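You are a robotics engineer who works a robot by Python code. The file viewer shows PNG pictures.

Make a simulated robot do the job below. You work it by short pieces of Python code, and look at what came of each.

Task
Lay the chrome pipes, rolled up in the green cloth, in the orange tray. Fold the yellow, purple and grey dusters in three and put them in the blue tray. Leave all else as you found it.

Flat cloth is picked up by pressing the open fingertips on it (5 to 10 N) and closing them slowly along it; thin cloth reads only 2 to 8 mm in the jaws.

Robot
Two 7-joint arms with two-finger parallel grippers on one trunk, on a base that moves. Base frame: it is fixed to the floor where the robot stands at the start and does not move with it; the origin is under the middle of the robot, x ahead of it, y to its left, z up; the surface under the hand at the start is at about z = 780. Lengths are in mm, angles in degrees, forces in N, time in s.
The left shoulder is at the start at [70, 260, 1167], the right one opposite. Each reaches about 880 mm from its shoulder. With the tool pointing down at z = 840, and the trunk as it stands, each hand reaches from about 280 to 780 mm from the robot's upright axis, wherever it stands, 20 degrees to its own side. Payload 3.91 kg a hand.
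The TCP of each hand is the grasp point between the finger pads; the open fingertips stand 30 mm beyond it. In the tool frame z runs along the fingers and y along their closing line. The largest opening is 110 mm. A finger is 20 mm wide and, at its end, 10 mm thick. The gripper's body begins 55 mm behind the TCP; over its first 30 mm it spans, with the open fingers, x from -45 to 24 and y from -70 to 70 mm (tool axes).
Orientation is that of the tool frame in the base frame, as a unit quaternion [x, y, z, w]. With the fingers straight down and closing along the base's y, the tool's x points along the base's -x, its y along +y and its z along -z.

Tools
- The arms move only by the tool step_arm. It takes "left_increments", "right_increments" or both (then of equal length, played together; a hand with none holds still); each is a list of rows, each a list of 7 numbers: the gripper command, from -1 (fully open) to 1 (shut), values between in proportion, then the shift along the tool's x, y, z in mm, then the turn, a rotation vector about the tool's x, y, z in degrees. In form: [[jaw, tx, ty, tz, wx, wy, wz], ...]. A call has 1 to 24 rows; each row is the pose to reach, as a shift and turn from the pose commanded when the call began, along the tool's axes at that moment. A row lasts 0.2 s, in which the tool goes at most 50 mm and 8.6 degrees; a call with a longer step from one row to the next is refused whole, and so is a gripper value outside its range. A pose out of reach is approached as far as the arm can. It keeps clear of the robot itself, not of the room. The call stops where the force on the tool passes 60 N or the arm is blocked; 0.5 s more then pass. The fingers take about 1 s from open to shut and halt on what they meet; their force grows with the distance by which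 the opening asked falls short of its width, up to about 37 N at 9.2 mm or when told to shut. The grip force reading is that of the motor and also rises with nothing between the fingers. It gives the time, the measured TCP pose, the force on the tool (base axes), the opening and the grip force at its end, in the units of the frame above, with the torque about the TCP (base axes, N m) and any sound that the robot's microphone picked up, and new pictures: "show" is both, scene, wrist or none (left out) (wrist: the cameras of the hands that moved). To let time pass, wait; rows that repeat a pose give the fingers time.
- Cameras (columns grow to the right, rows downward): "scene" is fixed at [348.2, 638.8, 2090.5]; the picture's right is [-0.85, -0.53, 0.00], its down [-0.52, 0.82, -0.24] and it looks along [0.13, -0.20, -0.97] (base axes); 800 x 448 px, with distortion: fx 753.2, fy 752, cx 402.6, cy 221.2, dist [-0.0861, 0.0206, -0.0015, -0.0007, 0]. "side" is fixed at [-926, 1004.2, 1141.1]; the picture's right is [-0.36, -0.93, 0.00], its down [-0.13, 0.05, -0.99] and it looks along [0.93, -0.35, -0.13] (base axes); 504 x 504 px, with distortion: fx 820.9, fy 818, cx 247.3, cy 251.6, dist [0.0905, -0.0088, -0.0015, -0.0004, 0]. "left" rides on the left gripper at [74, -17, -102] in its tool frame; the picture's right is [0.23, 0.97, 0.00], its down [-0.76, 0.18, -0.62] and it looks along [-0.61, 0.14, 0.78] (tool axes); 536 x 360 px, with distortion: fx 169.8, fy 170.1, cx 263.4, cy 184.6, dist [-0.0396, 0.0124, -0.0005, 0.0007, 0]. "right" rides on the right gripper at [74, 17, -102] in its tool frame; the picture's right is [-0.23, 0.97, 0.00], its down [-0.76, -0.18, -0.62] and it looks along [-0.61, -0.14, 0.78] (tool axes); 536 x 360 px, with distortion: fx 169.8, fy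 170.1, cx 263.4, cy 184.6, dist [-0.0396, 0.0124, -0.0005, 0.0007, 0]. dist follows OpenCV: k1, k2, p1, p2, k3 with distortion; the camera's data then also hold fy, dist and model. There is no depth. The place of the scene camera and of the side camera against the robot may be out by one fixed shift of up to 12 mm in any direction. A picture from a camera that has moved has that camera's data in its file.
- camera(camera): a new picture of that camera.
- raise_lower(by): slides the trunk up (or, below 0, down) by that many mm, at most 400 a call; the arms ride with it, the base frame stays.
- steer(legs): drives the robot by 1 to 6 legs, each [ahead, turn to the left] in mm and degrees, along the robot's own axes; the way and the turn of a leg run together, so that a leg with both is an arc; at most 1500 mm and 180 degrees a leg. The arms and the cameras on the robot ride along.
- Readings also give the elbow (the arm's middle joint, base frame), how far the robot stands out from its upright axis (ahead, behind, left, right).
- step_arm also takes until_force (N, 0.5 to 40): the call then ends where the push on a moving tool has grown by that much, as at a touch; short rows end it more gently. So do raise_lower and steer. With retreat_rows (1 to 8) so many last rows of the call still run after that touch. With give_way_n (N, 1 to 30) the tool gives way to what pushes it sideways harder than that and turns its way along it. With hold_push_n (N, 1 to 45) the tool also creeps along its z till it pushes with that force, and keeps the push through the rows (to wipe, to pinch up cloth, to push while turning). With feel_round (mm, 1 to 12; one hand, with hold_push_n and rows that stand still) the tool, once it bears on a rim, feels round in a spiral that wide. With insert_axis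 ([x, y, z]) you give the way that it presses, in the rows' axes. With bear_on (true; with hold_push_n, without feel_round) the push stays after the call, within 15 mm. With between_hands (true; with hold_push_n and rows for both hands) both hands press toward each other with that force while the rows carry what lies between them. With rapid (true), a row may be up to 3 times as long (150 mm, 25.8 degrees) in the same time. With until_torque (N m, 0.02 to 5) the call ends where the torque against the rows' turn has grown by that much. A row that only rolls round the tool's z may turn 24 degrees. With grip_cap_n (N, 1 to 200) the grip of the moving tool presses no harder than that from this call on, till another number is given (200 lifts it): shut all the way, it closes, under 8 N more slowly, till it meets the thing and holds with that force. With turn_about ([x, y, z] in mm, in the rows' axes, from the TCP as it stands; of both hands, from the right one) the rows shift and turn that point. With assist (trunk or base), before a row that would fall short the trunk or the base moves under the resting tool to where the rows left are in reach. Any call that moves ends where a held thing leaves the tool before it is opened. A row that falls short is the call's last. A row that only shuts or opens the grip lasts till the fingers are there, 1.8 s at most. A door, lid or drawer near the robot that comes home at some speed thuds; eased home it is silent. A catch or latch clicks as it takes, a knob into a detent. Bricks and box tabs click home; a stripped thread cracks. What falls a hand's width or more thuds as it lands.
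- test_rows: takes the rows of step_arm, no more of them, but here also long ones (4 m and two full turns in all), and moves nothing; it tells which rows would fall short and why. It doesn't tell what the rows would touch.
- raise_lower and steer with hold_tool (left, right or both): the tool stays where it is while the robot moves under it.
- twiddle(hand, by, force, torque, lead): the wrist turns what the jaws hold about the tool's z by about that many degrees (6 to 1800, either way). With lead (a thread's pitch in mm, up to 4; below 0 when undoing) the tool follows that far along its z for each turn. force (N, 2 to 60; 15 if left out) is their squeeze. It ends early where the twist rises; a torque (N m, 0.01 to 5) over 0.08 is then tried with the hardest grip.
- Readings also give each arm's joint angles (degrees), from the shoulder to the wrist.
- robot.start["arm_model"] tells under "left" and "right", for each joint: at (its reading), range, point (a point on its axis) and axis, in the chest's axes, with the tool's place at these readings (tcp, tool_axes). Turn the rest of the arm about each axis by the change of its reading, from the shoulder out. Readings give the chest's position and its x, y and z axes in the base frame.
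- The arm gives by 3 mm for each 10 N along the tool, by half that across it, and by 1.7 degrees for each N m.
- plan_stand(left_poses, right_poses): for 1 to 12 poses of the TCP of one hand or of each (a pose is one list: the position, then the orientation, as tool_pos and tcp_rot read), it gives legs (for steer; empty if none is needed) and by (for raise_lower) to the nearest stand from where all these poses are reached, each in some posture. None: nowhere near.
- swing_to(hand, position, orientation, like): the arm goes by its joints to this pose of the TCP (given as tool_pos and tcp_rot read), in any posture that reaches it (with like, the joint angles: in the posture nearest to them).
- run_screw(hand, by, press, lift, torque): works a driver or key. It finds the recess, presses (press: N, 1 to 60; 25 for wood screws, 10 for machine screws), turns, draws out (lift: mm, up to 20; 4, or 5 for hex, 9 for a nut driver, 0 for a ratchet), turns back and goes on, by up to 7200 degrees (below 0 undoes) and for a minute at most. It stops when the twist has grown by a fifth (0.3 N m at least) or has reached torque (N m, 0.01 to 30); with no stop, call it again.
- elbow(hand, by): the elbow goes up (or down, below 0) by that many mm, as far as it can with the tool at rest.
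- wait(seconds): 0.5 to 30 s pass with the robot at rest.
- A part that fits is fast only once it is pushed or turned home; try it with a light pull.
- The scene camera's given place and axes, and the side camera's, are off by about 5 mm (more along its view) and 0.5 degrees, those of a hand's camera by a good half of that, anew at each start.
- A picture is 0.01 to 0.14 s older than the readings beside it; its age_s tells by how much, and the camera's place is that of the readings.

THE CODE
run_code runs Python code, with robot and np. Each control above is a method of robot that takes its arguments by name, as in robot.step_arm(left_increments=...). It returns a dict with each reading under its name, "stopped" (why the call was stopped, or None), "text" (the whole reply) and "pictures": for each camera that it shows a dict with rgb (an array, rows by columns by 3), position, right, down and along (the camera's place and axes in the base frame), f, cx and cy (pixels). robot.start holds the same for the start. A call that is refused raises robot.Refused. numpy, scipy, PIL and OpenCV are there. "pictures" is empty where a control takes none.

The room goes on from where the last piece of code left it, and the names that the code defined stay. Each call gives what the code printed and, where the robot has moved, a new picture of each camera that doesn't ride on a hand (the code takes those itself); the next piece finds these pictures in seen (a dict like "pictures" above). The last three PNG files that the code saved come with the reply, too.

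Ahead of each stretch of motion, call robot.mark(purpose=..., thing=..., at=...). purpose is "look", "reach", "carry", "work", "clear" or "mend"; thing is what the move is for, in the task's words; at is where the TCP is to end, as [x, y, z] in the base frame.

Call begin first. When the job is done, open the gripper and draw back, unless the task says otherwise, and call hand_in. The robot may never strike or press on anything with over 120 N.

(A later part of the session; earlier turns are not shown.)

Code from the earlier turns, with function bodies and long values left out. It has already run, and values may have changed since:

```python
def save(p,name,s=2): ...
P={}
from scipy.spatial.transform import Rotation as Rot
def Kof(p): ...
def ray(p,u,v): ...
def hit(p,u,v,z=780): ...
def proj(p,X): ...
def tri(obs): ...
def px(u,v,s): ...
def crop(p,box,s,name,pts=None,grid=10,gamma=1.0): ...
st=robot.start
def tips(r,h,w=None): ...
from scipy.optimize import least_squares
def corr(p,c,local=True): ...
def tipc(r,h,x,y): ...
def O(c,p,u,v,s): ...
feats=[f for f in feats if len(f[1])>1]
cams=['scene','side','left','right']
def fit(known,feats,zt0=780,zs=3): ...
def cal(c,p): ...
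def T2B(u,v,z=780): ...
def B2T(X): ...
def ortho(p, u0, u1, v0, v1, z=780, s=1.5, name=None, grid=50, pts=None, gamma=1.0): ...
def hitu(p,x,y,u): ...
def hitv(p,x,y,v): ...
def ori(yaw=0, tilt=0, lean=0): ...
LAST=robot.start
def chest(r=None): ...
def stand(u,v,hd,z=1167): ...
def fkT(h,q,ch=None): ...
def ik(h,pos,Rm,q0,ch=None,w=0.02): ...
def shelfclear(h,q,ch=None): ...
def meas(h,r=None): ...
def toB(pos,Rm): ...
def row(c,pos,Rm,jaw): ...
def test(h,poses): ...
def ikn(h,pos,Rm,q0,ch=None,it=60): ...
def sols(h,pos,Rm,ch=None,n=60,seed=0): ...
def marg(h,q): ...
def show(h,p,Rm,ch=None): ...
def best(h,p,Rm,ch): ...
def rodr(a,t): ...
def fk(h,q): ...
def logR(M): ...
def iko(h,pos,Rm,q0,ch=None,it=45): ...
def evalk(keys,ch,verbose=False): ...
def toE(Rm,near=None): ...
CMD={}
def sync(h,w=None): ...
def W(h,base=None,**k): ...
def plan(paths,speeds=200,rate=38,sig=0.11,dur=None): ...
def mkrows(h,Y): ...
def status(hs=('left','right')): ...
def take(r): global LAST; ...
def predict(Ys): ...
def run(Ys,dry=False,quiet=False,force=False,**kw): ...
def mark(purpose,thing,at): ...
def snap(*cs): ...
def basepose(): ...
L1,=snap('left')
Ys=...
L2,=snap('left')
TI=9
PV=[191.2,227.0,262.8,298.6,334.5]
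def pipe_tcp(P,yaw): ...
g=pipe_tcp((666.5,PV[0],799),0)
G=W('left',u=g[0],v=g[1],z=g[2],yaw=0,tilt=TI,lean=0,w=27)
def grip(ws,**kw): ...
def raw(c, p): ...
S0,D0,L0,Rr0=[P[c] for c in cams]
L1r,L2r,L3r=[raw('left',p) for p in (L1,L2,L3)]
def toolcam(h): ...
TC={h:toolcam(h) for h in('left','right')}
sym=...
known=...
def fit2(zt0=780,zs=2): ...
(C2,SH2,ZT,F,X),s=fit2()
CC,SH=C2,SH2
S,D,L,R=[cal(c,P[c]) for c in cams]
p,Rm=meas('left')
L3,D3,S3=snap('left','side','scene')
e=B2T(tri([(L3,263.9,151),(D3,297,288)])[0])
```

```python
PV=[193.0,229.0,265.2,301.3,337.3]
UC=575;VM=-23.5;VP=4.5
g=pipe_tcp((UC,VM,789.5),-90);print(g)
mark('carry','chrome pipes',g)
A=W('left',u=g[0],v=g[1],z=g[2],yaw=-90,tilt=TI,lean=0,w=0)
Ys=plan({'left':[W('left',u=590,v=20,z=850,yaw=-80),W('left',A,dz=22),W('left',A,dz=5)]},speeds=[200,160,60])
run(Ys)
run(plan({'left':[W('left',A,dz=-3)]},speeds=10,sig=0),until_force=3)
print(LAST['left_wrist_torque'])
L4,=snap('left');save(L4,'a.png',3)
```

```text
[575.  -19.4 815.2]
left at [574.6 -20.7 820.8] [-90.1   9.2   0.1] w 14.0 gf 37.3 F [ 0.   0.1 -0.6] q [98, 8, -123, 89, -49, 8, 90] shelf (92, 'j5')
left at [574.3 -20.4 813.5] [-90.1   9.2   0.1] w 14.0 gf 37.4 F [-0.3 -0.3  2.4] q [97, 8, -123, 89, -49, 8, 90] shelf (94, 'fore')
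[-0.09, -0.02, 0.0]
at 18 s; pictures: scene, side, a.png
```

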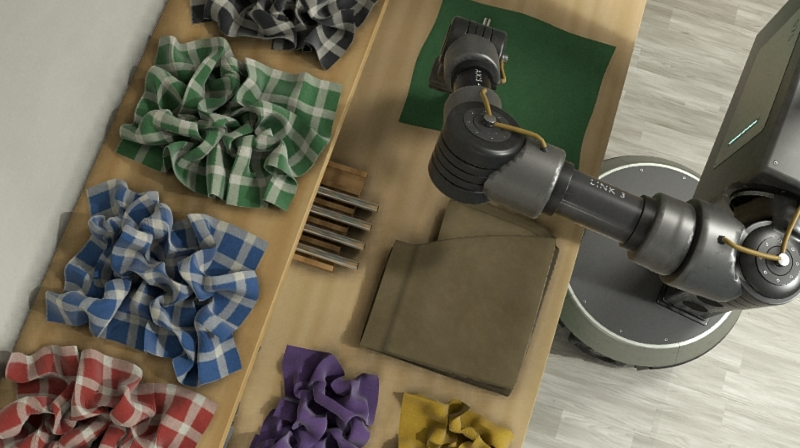

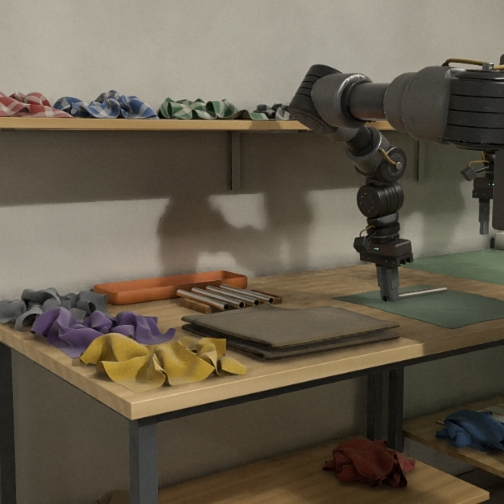

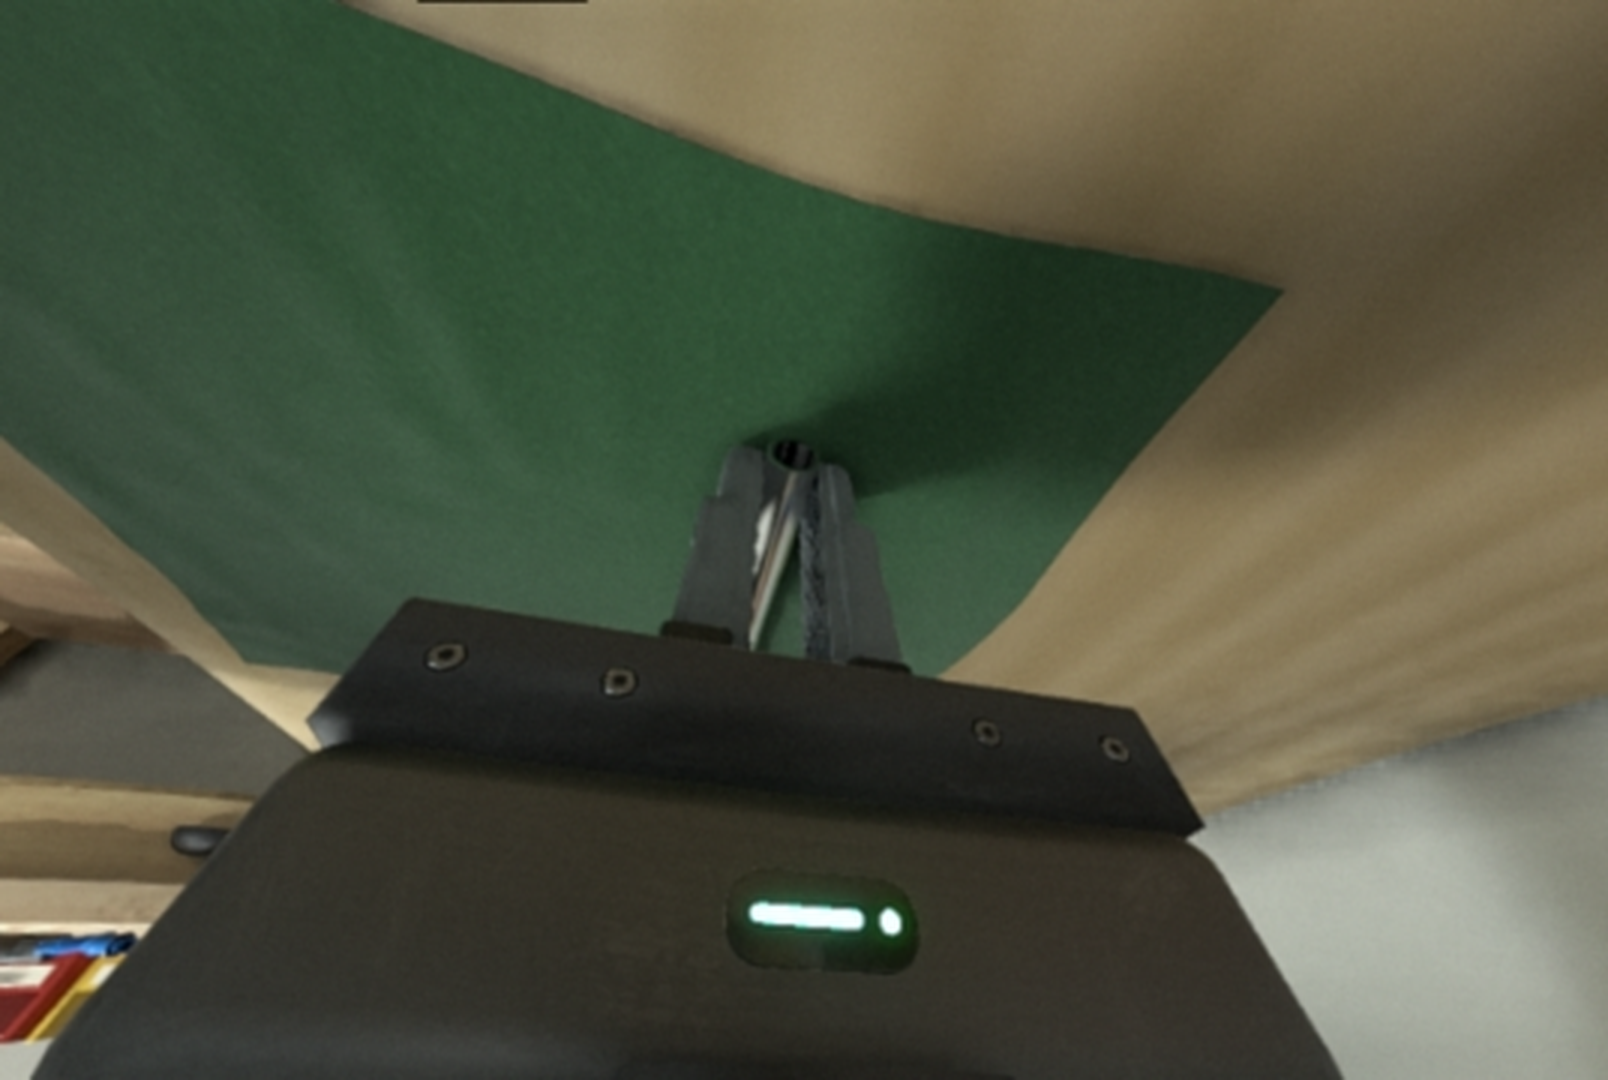

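```python
mark('clear','chrome pipes',W('left',dz=30))
grip({'left':24})
La,=snap('left')
def to_rack(k):
    g=pipe_tcp((666.5,PV[k],799.5),0)
    G=W('left',u=g[0],v=g[1],z=g[2],yaw=0,tilt=TI,lean=0,w=27)
    mark('reach','chrome pipes',g)
    run(plan({'left':[W('left',dz=25,dv=4),W('left',u=590,v=25,z=858,yaw=-82,w=27),W('left',G,dz=30,du=-6),W('left',G,dz=17),G]},speeds=[90,200,200,90,60]))
to_rack(1)
S4,L4=snap('scene','left')
ortho(S4,480,700,-260,80,z=787,s=4,name='a.png',grid=10,gamma=.7);crop(L4,(180,80,340,240),5,'b.png')
```

```text
left at [574.3 -20.4 812.5] [-90.1   9.   -0.1] w 23.9 gf 0.0 F [-0.1  0.1  0.6] q [97, 8, -123, 88, -49, 8, 90] shelf (94, 'fore')
left at [662.6 228.2 825.8] [-0.2  8.9 -0. ] w 27.0 gf 0.2 F [-0.1  0.2  0.1] q [96, 35, -120, 88, -60, -1, 150] shelf (36, 'j5')
at 22 s; pictures: scene, side, a.png, b.png
```

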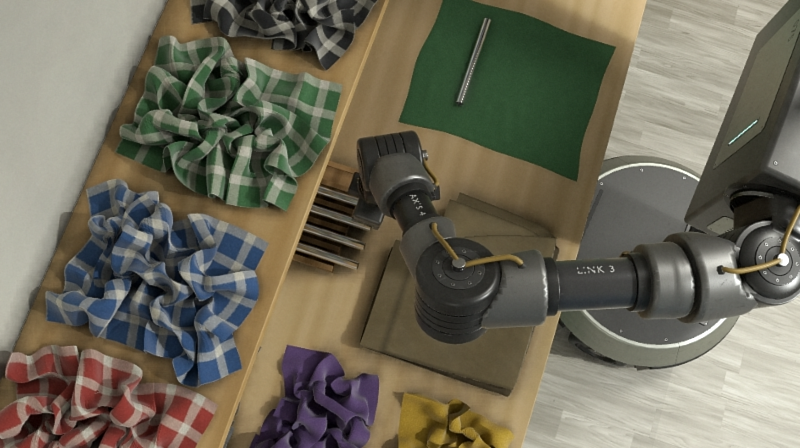

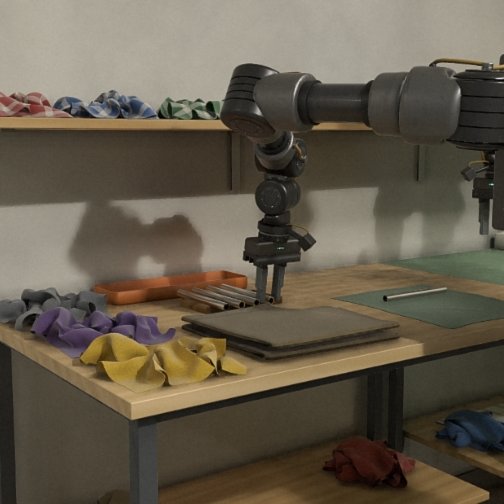

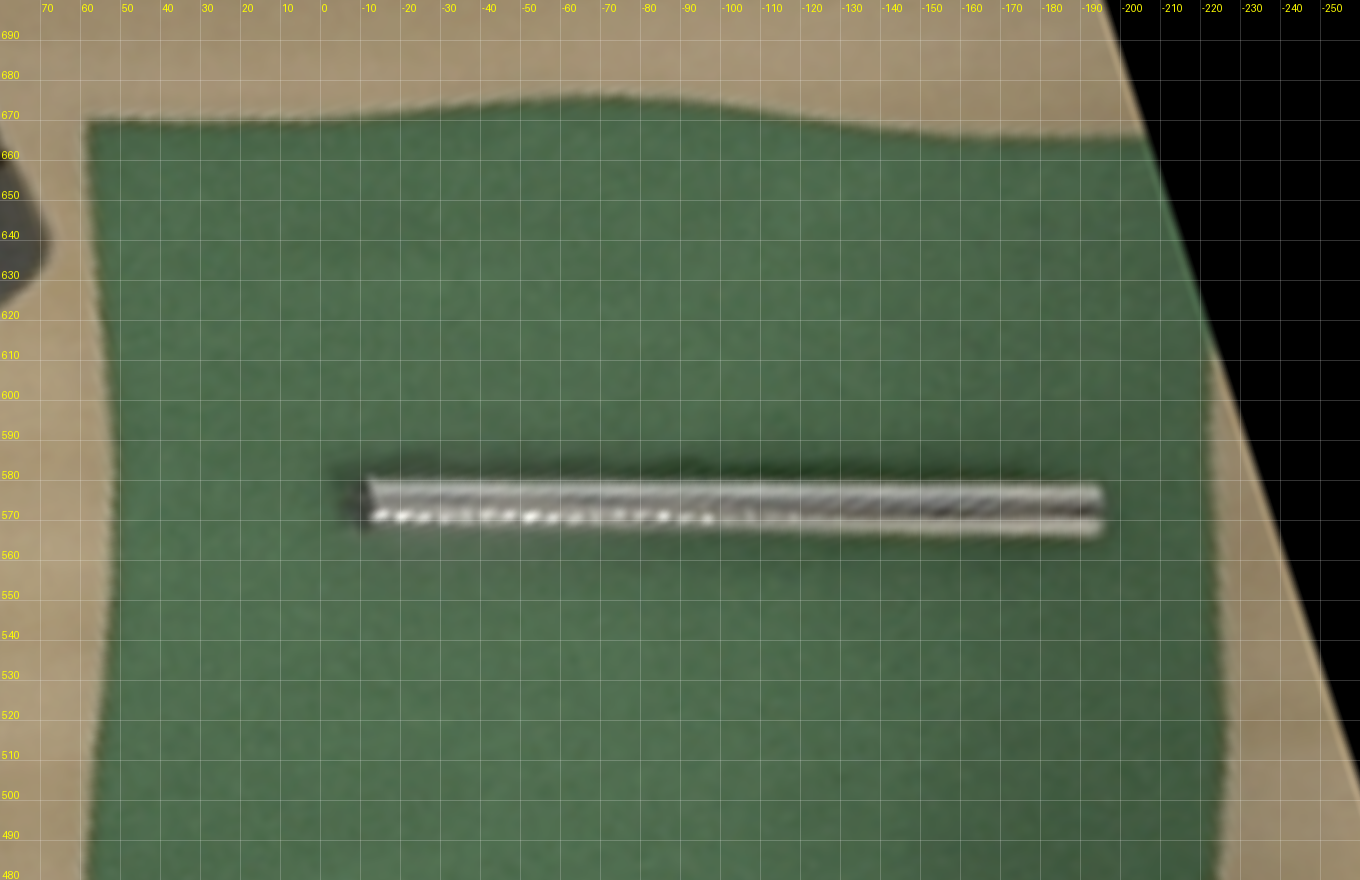

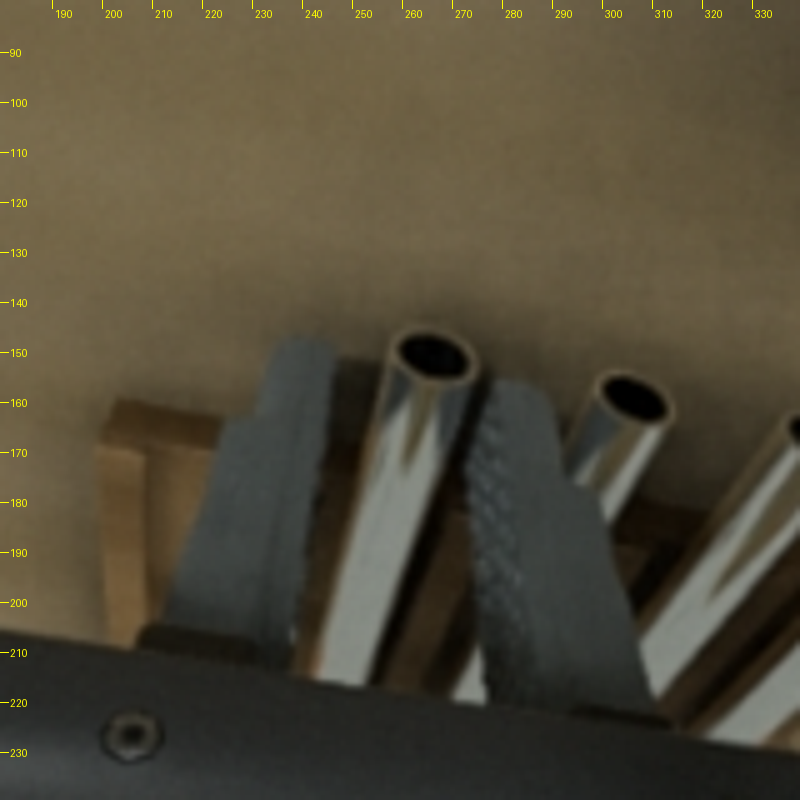

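```python
PV=[193.0,229.0,266.8,302.8,338.8]
def carry_pipe(u,v,z,side=0,lift=0,slide=3):
    grip({'left':0})
    g=pipe_tcp((u,v,z),-90);A=W('left',u=g[0],v=g[1],z=g[2],yaw=-90,tilt=TI,lean=0,w=0)
    mark('carry','chrome pipes',g)
    run(plan({'left':[W('left',dz=14,du=-2),W('left',dz=26,du=-20,dv=-15),W('left',u=u+15,v=v+45,z=855+lift,yaw=-80),W('left',A,dz=24,du=side*slide),W('left',A,dz=5,du=side*slide)]},speeds=[70,120,200,150,60]))
    return A
A=carry_pipe(UC+15.2,VP,788.0,side=1)
run(plan({'left':[W('left',A,dz=1.5),W('left',A,dz=-0.5)]},speeds=12,sig=0),until_force=4)
L4,=snap('left');crop(L4,(180,80,340,240),6,'b.png',gamma=.7)
```

```text
left at [663.  228.1 825.6] [-0.2  8.9  0.1] w 14.0 gf 36.9 F [-0.1  0.5  0.2] q [96, 35, -120, 87, -60, -1, 150] shelf (36, 'fore')
left at [592.5   7.8 819.3] [-90.1   9.2   0.2] w 14.0 gf 37.1 F [ 0.   0.  -0.7] q [97, 12, -123, 88, -50, 9, 86] shelf (78, 'j5')
left at [589.4   7.5 814.3] [-90.1   9.2   0.2] w 14.0 gf 37.2 F [-0.1  0.1  1.4] q [97, 12, -123, 88, -49, 8, 86] shelf (81, 'fore')
at 28 s; pictures: scene, side, b.png
```

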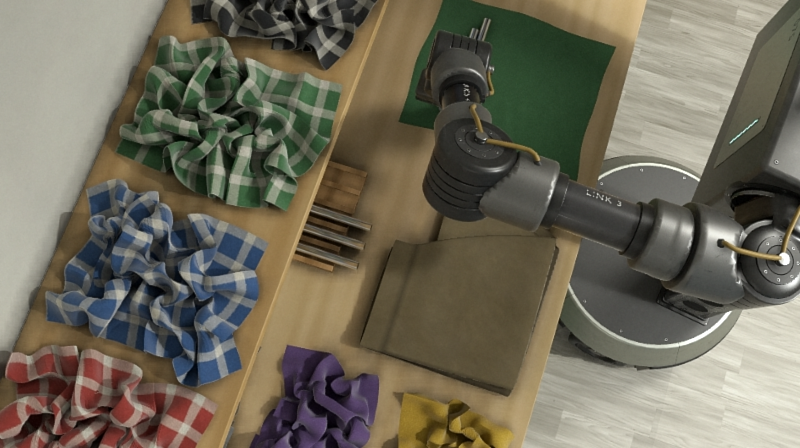

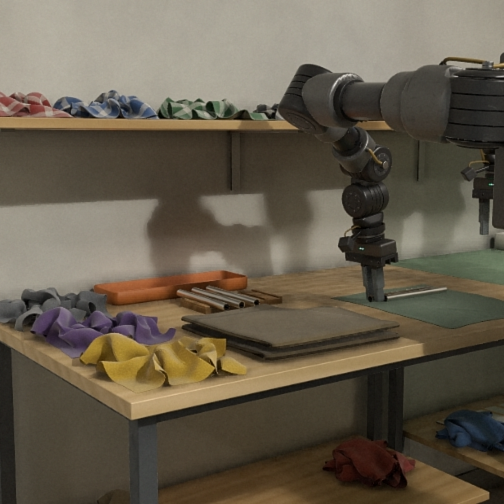

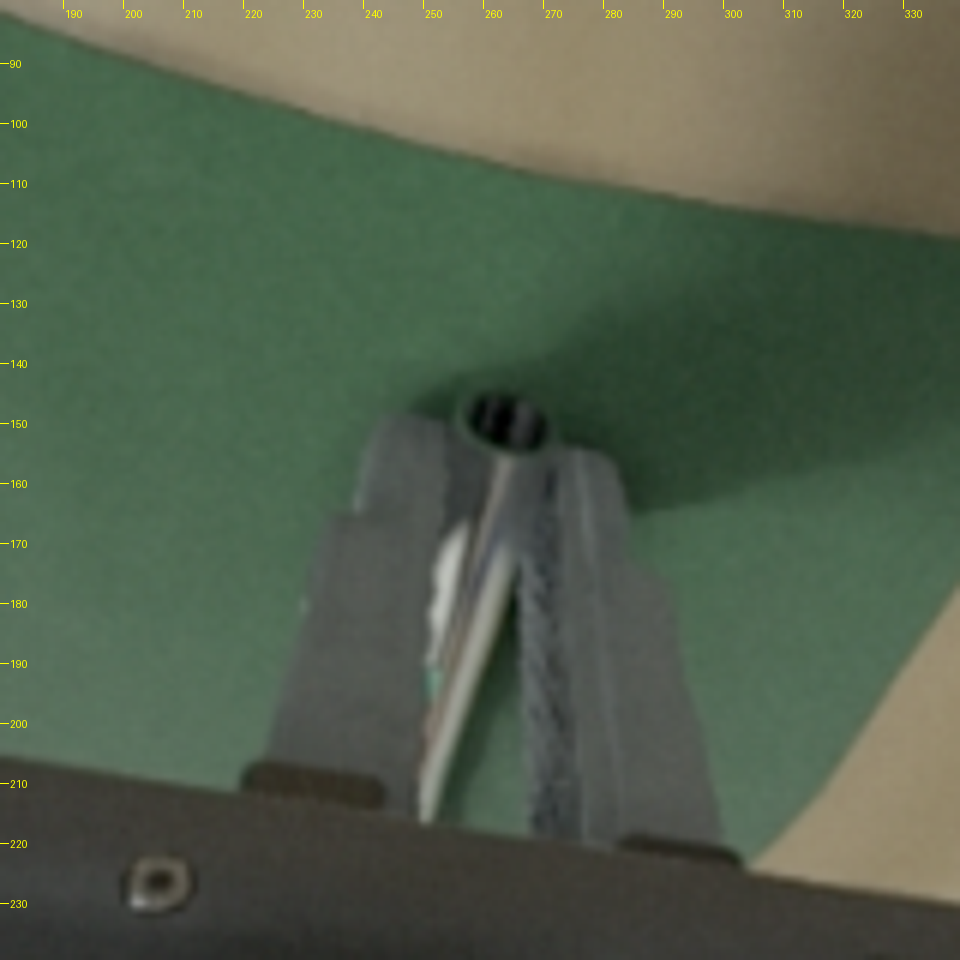

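```python
mark('clear','chrome pipes',W('left',dz=30))
grip({'left':22})
to_rack(2)
S4,L4,D4=snap('scene','left','side')
ortho(S4,520,640,-220,40,z=787,s=6,name='a.png',grid=10,gamma=.7);crop(L4,(180,80,340,240),5,'b.png');crop(D4,(360,275,460,315),14,'c.png')
```

```text
left at [589.6   7.5 813.9] [-90.1   9.2   0.2] w 22.1 gf 0.1 F [ 0.1  0.1 -0.1] q [97, 12, -123, 88, -49, 8, 86] shelf (81, 'fore')
left at [662.1 266.2 825.6] [-0.2  9.2  0. ] w 27.0 gf 0.0 F [-0.2  0.   0. ] q [97, 40, -121, 88, -59, -2, 146] shelf (38, 'fore')
at 33 s; pictures: scene, side, a.png, b.png, c.png
```

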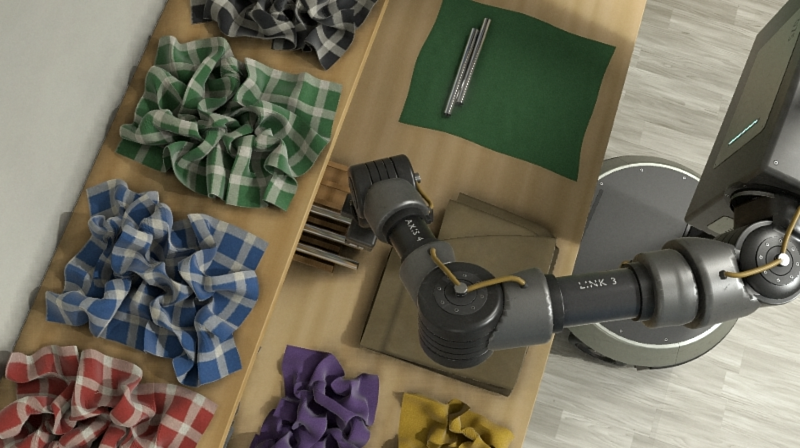

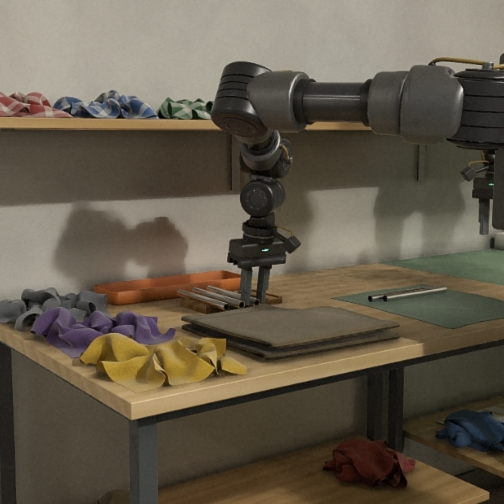

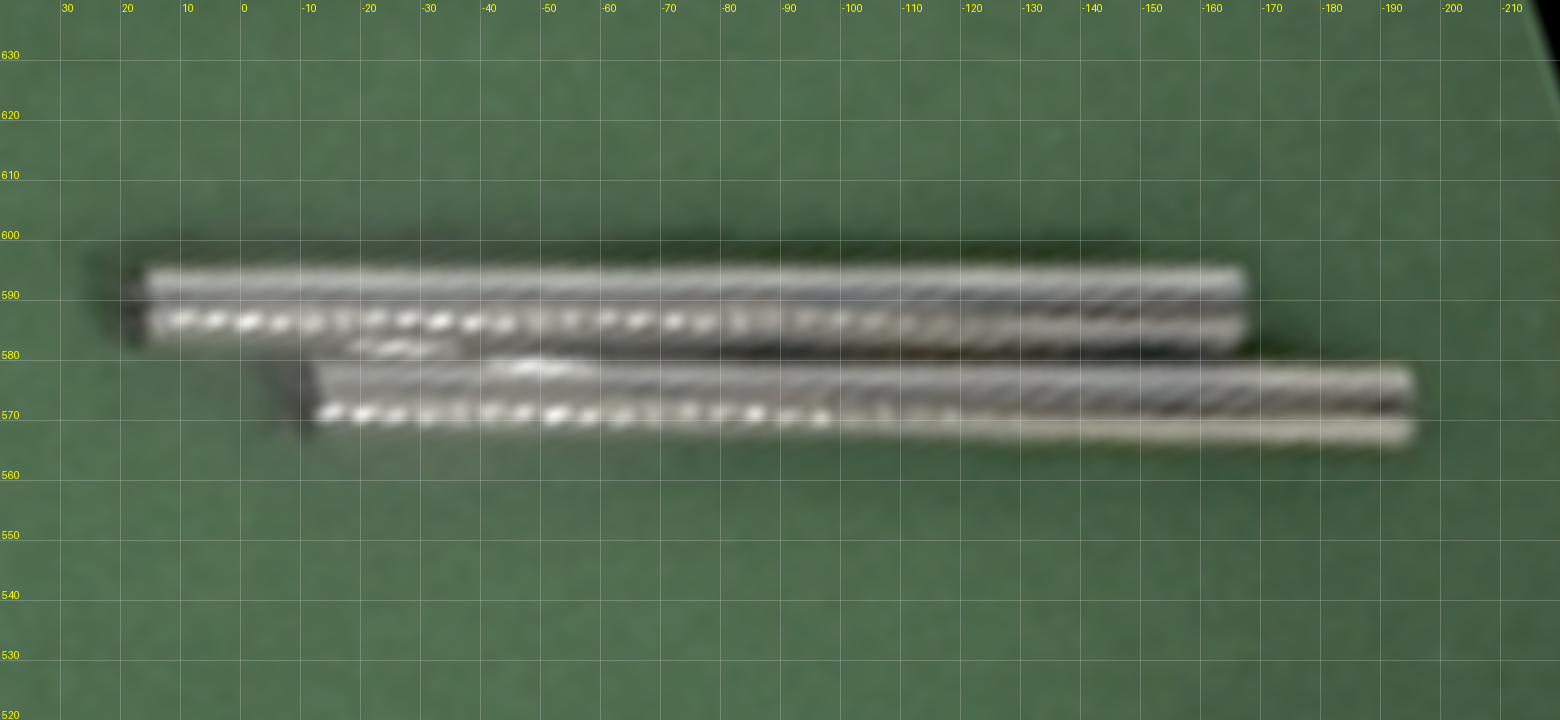

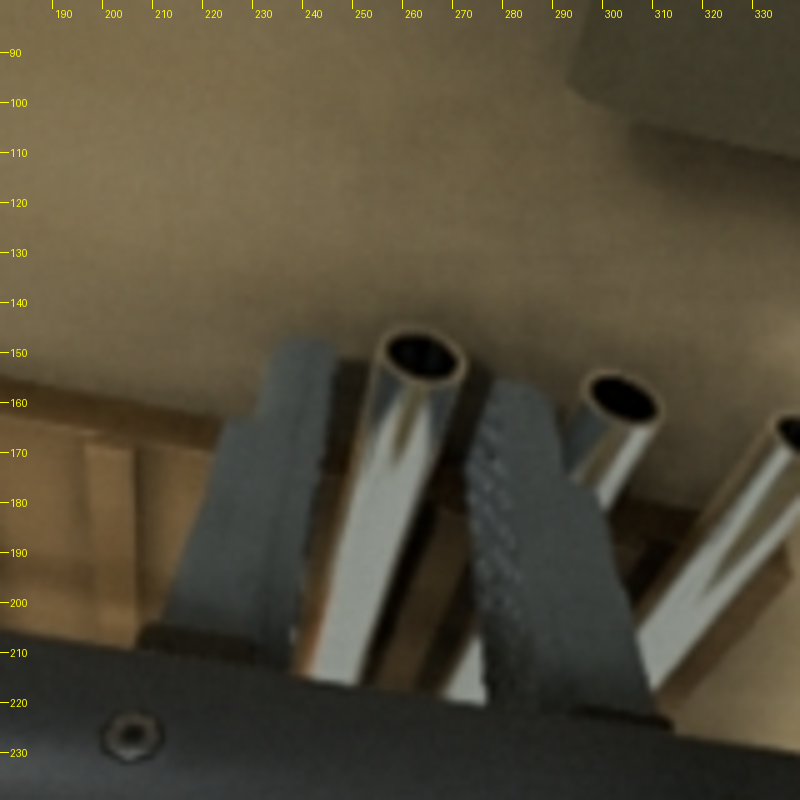

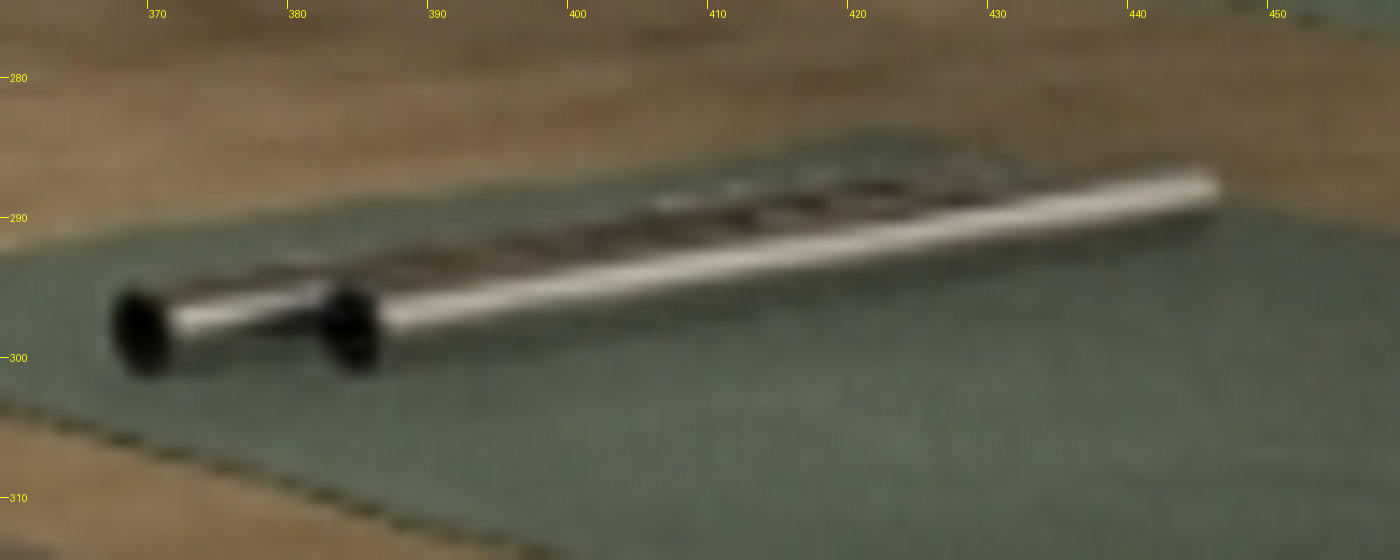

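```python
A=carry_pipe(UC-14.6,VP,788.0,side=-1)
r=run(plan({'left':[W('left',A,dz=1.5),W('left',A,dz=-0.5)]},speeds=12,sig=0),until_force=4)
assert LAST['left_grip_width']>12 and abs(meas('left')[0][2]-814)<2
mark('clear','chrome pipes',W('left',dz=30))
grip({'left':21})
to_rack(3)
S4,L4,D4=snap('scene','left','side')
ortho(S4,520,640,-220,40,z=787,s=6,name='a.png',grid=10,gamma=.7);crop(L4,(180,80,340,240),5,'b.png');crop(D4,(360,275,460,315),14,'c.png')
```

```text
left at [662.2 266.2 825.3] [-0.3  9.2  0.1] w 14.0 gf 37.3 F [-0.3  0.1  0. ] q [97, 39, -121, 88, -59, -1, 146] shelf (38, 'fore')
left at [557.1   7.9 818.6] [-90.2   9.3   0.2] w 14.0 gf 37.0 F [-0.2  0.1 -0.8] q [97, 14, -121, 96, -51, 4, 90] shelf (103, 'fore')
STOPPED stopped in row 3 (left hand): the force on the tool changed by as much as was asked; the commanded pose now lies on the row's line, as far along as the tool got
left at [559.5   8.3 814.1] [-90.2   9.3   0.2] w 14.0 gf 36.8 F [-0.1  0.2  0.8] q [97, 13, -122, 96, -50, 4, 90] shelf (103, 'fore')
left at [559.7   8.6 813.8] [-90.2   9.1   0.1] w 21.1 gf 0.0 F [-0.2  0.1  0. ] q [97, 13, -122, 96, -50, 4, 90] shelf (103, 'fore')
left at [662.8 302.5 826. ] [-0.3  8.8  0.1] w 27.0 gf 0.1 F [-0.2  0.   0.1] q [97, 43, -121, 87, -59, 0, 142] shelf (36, 'fore')
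at 44 s; pictures: scene, side, a.png, b.png, c.png
```

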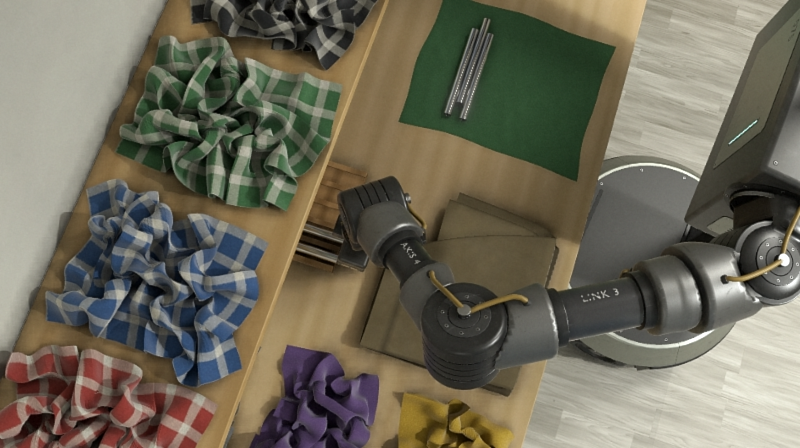

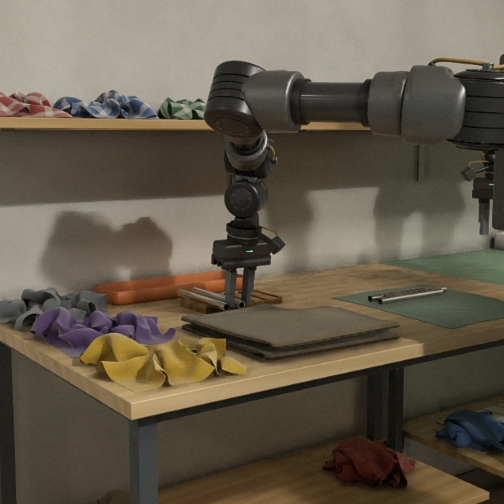

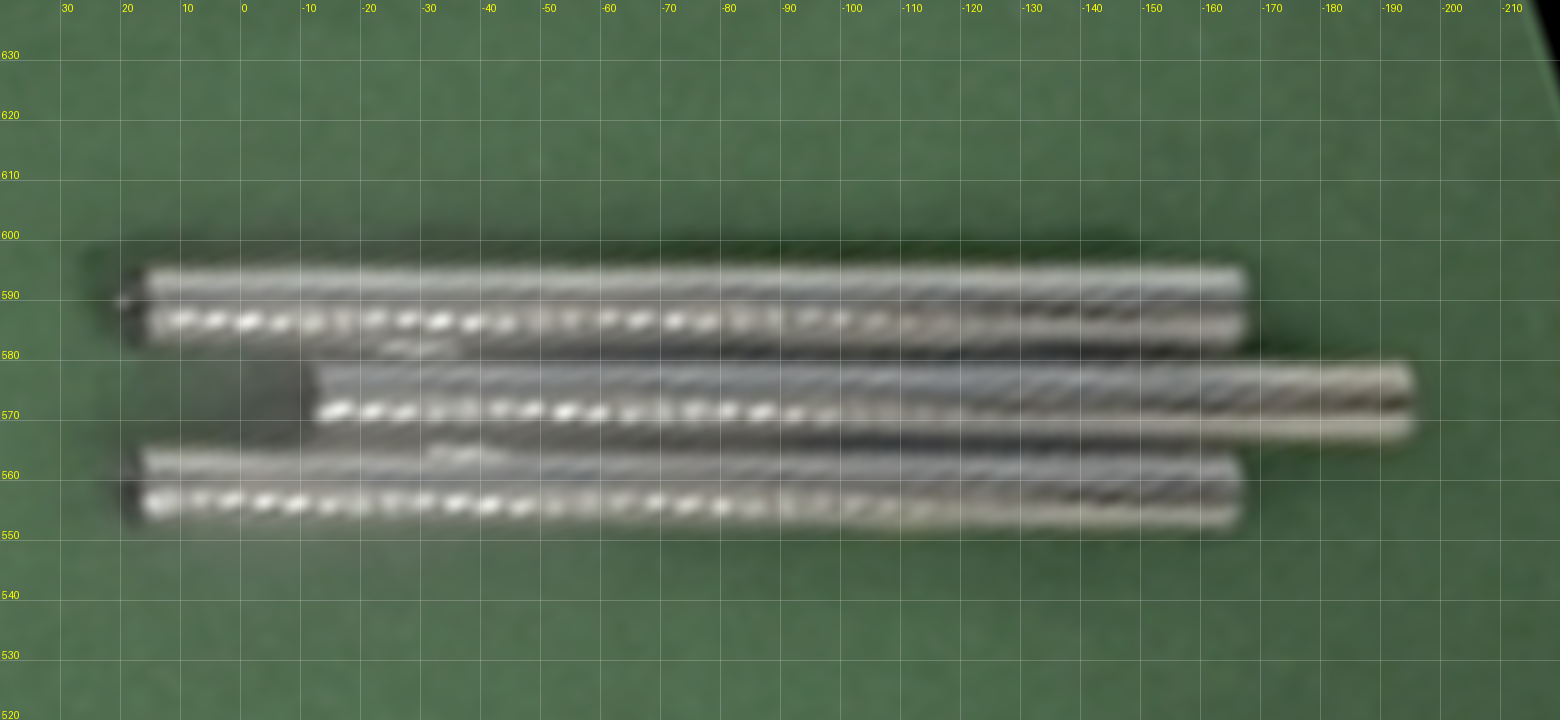

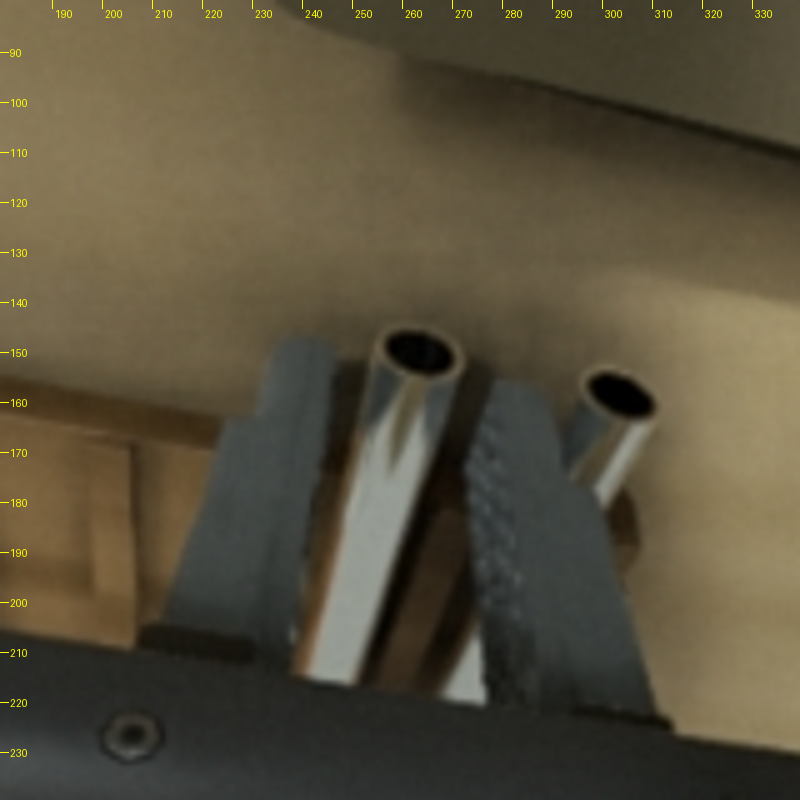

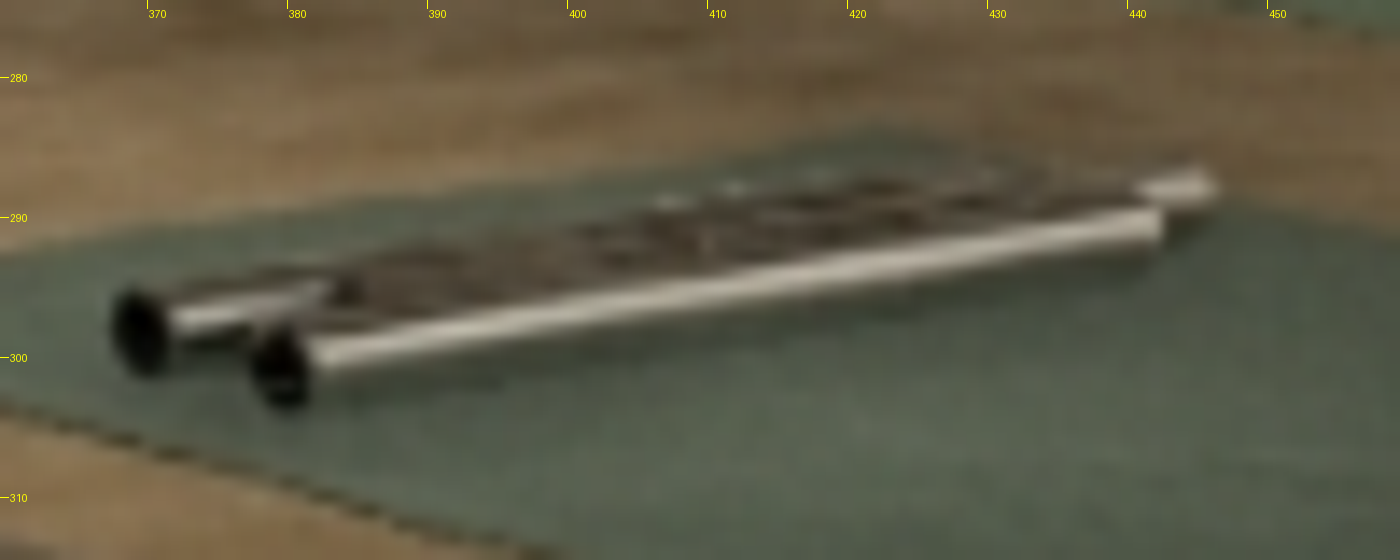

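```python
A=carry_pipe(582.6,VM,801.2,side=0,lift=10)
r=run(plan({'left':[W('left',A,dz=0.2)]},speeds=10,sig=0),until_force=2.5)
L4,=snap('left');crop(L4,(180,80,340,240),6,'b.png',gamma=.7)
mark('clear','chrome pipes',W('left',dz=30))
grip({'left':21})
L4,D4=snap('left','side');crop(L4,(180,80,340,240),6,'a.png',gamma=.7);crop(D4,(360,275,460,315),14,'c.png')
```

```text
left at [663.1 302.4 825.7] [0.2 8.8 0.1] w 14.0 gf 37.0 F [-0.1  0.   0. ] q [97, 43, -121, 87, -59, 0, 142] shelf (37, 'j5')
left at [582.7 -20.2 831.3] [-89.9   8.7  -0. ] w 14.0 gf 37.0 F [ 0.1 -0.  -0.6] q [98, 8, -121, 87, -52, 9, 88] shelf (81, 'fore')
STOPPED stopped in row 3 (left hand): the force on the tool changed by as much as was asked; the commanded pose now lies on the row's line, as far along as the tool got
left at [582.5 -19.8 827.2] [-89.8   8.8   0.1] w 14.0 gf 37.1 F [ 0.2 -0.   0.7] q [97, 9, -121, 87, -52, 9, 88] shelf (83, 'j5')
left at [582.7 -19.8 827.2] [-89.8   8.8   0.1] w 21.1 gf 0.0 F [0.1 0.4 1. ] q [97, 9, -121, 87, -52, 9, 88] shelf (82, 'fore')
at 51 s; pictures: scene, side, b.png, a.png, c.png
```

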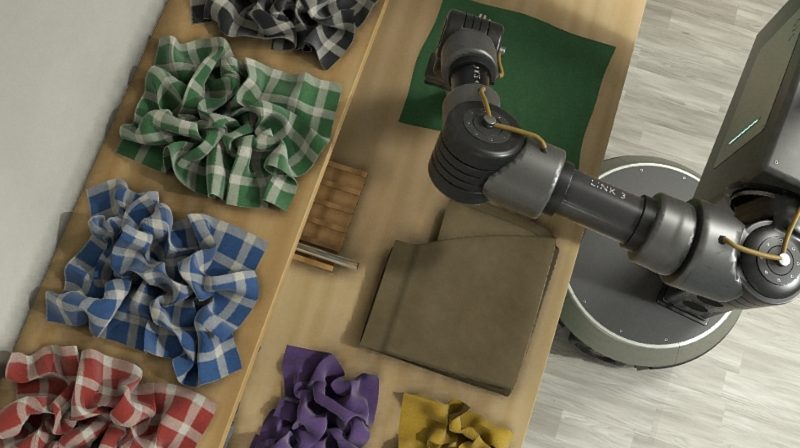

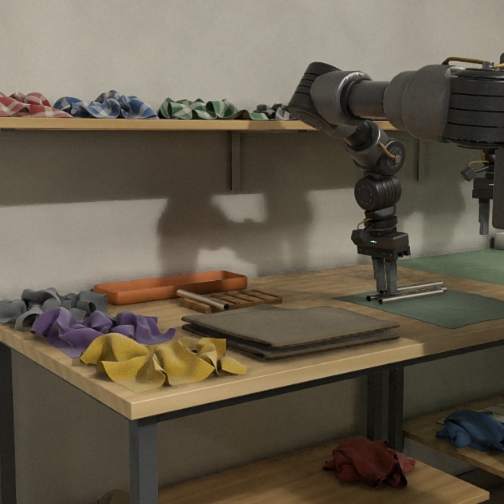

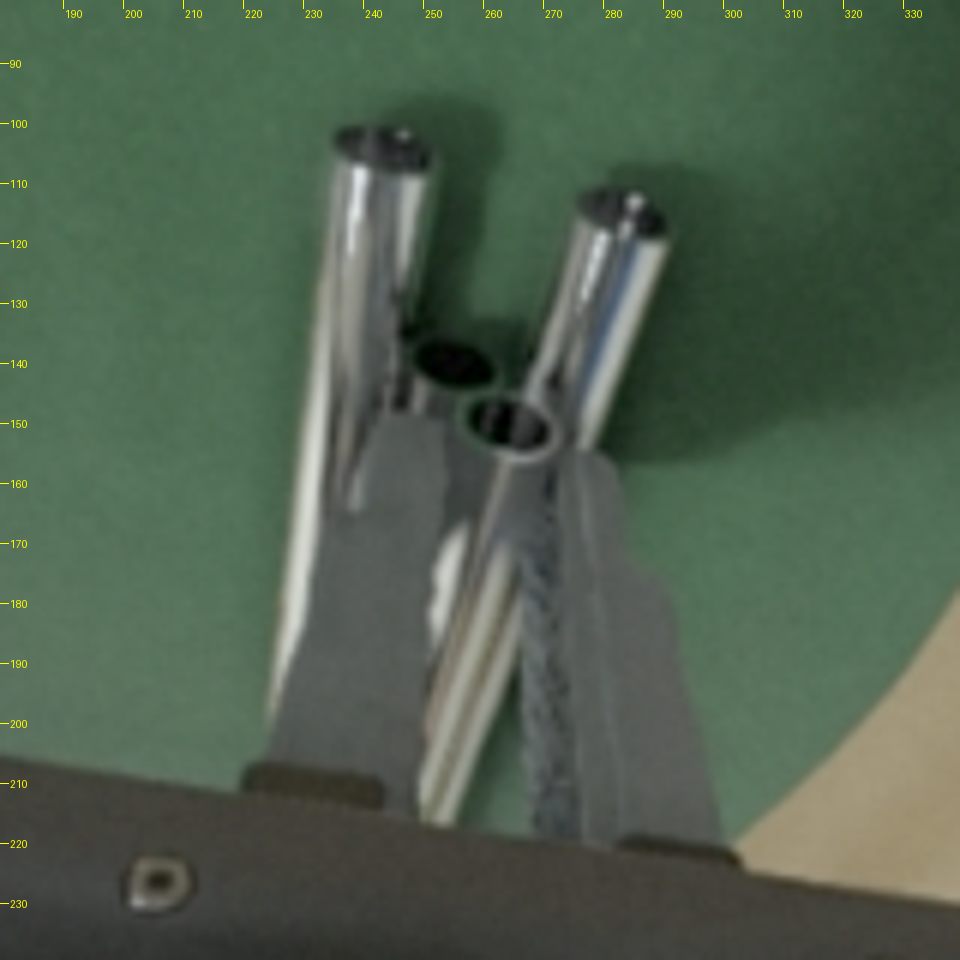

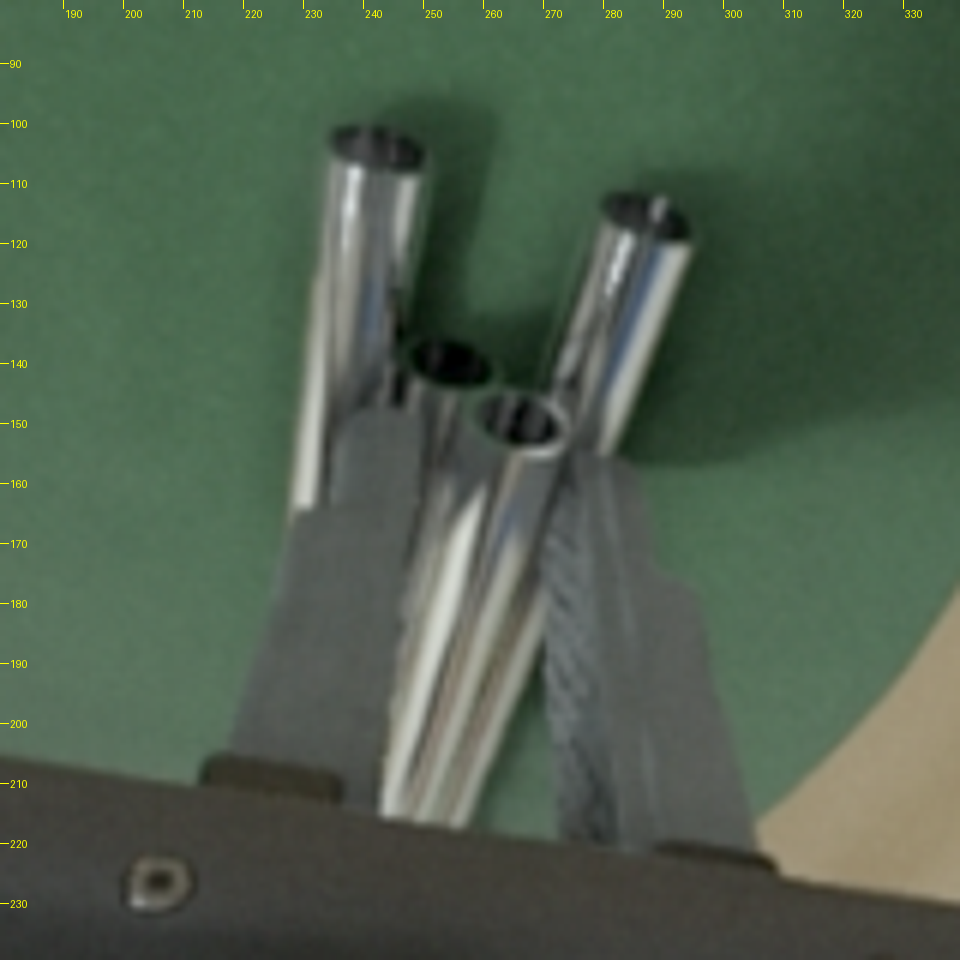

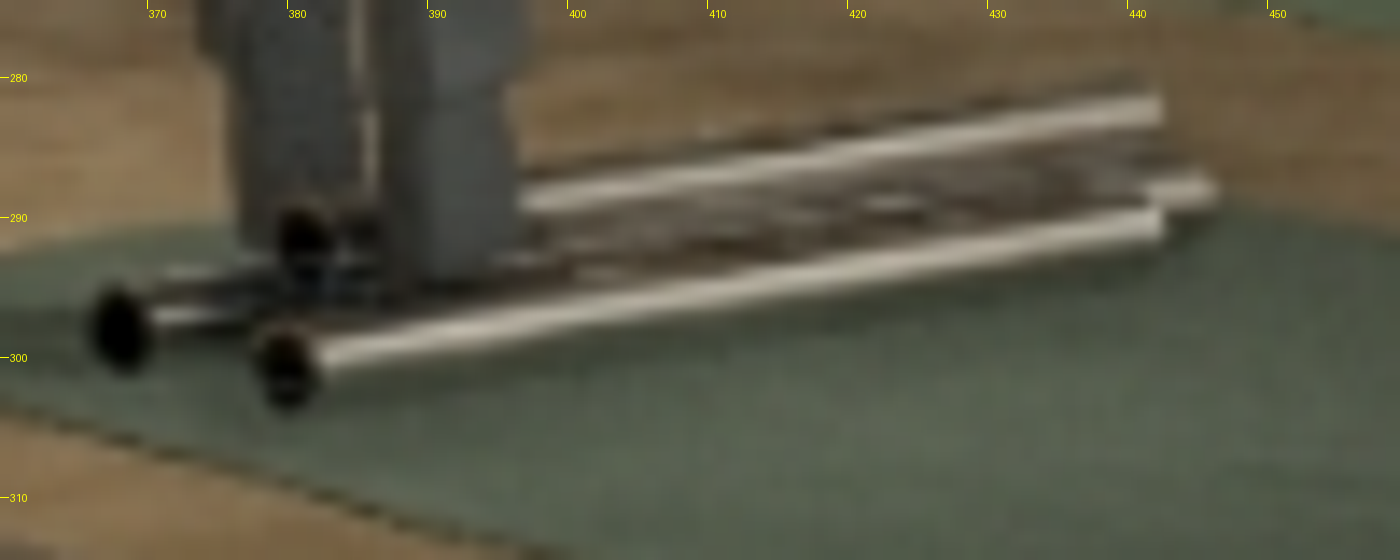

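```python
to_rack(4)
S4,L4,D4=snap('scene','left','side')
ortho(S4,520,660,-220,40,z=790,s=6,name='a.png',grid=10,gamma=.7);crop(L4,(180,80,340,240),5,'b.png');crop(D4,(350,270,460,315),13,'c.png')
```

```text
left at [663.8 338.6 825.6] [-0.3  8.8 -0.1] w 27.0 gf 0.1 F [0.  0.1 0.1] q [97, 47, -120, 85, -59, 1, 136] shelf (37, 'j5')
at 55 s; pictures: scene, side, a.png, b.png, c.png
```

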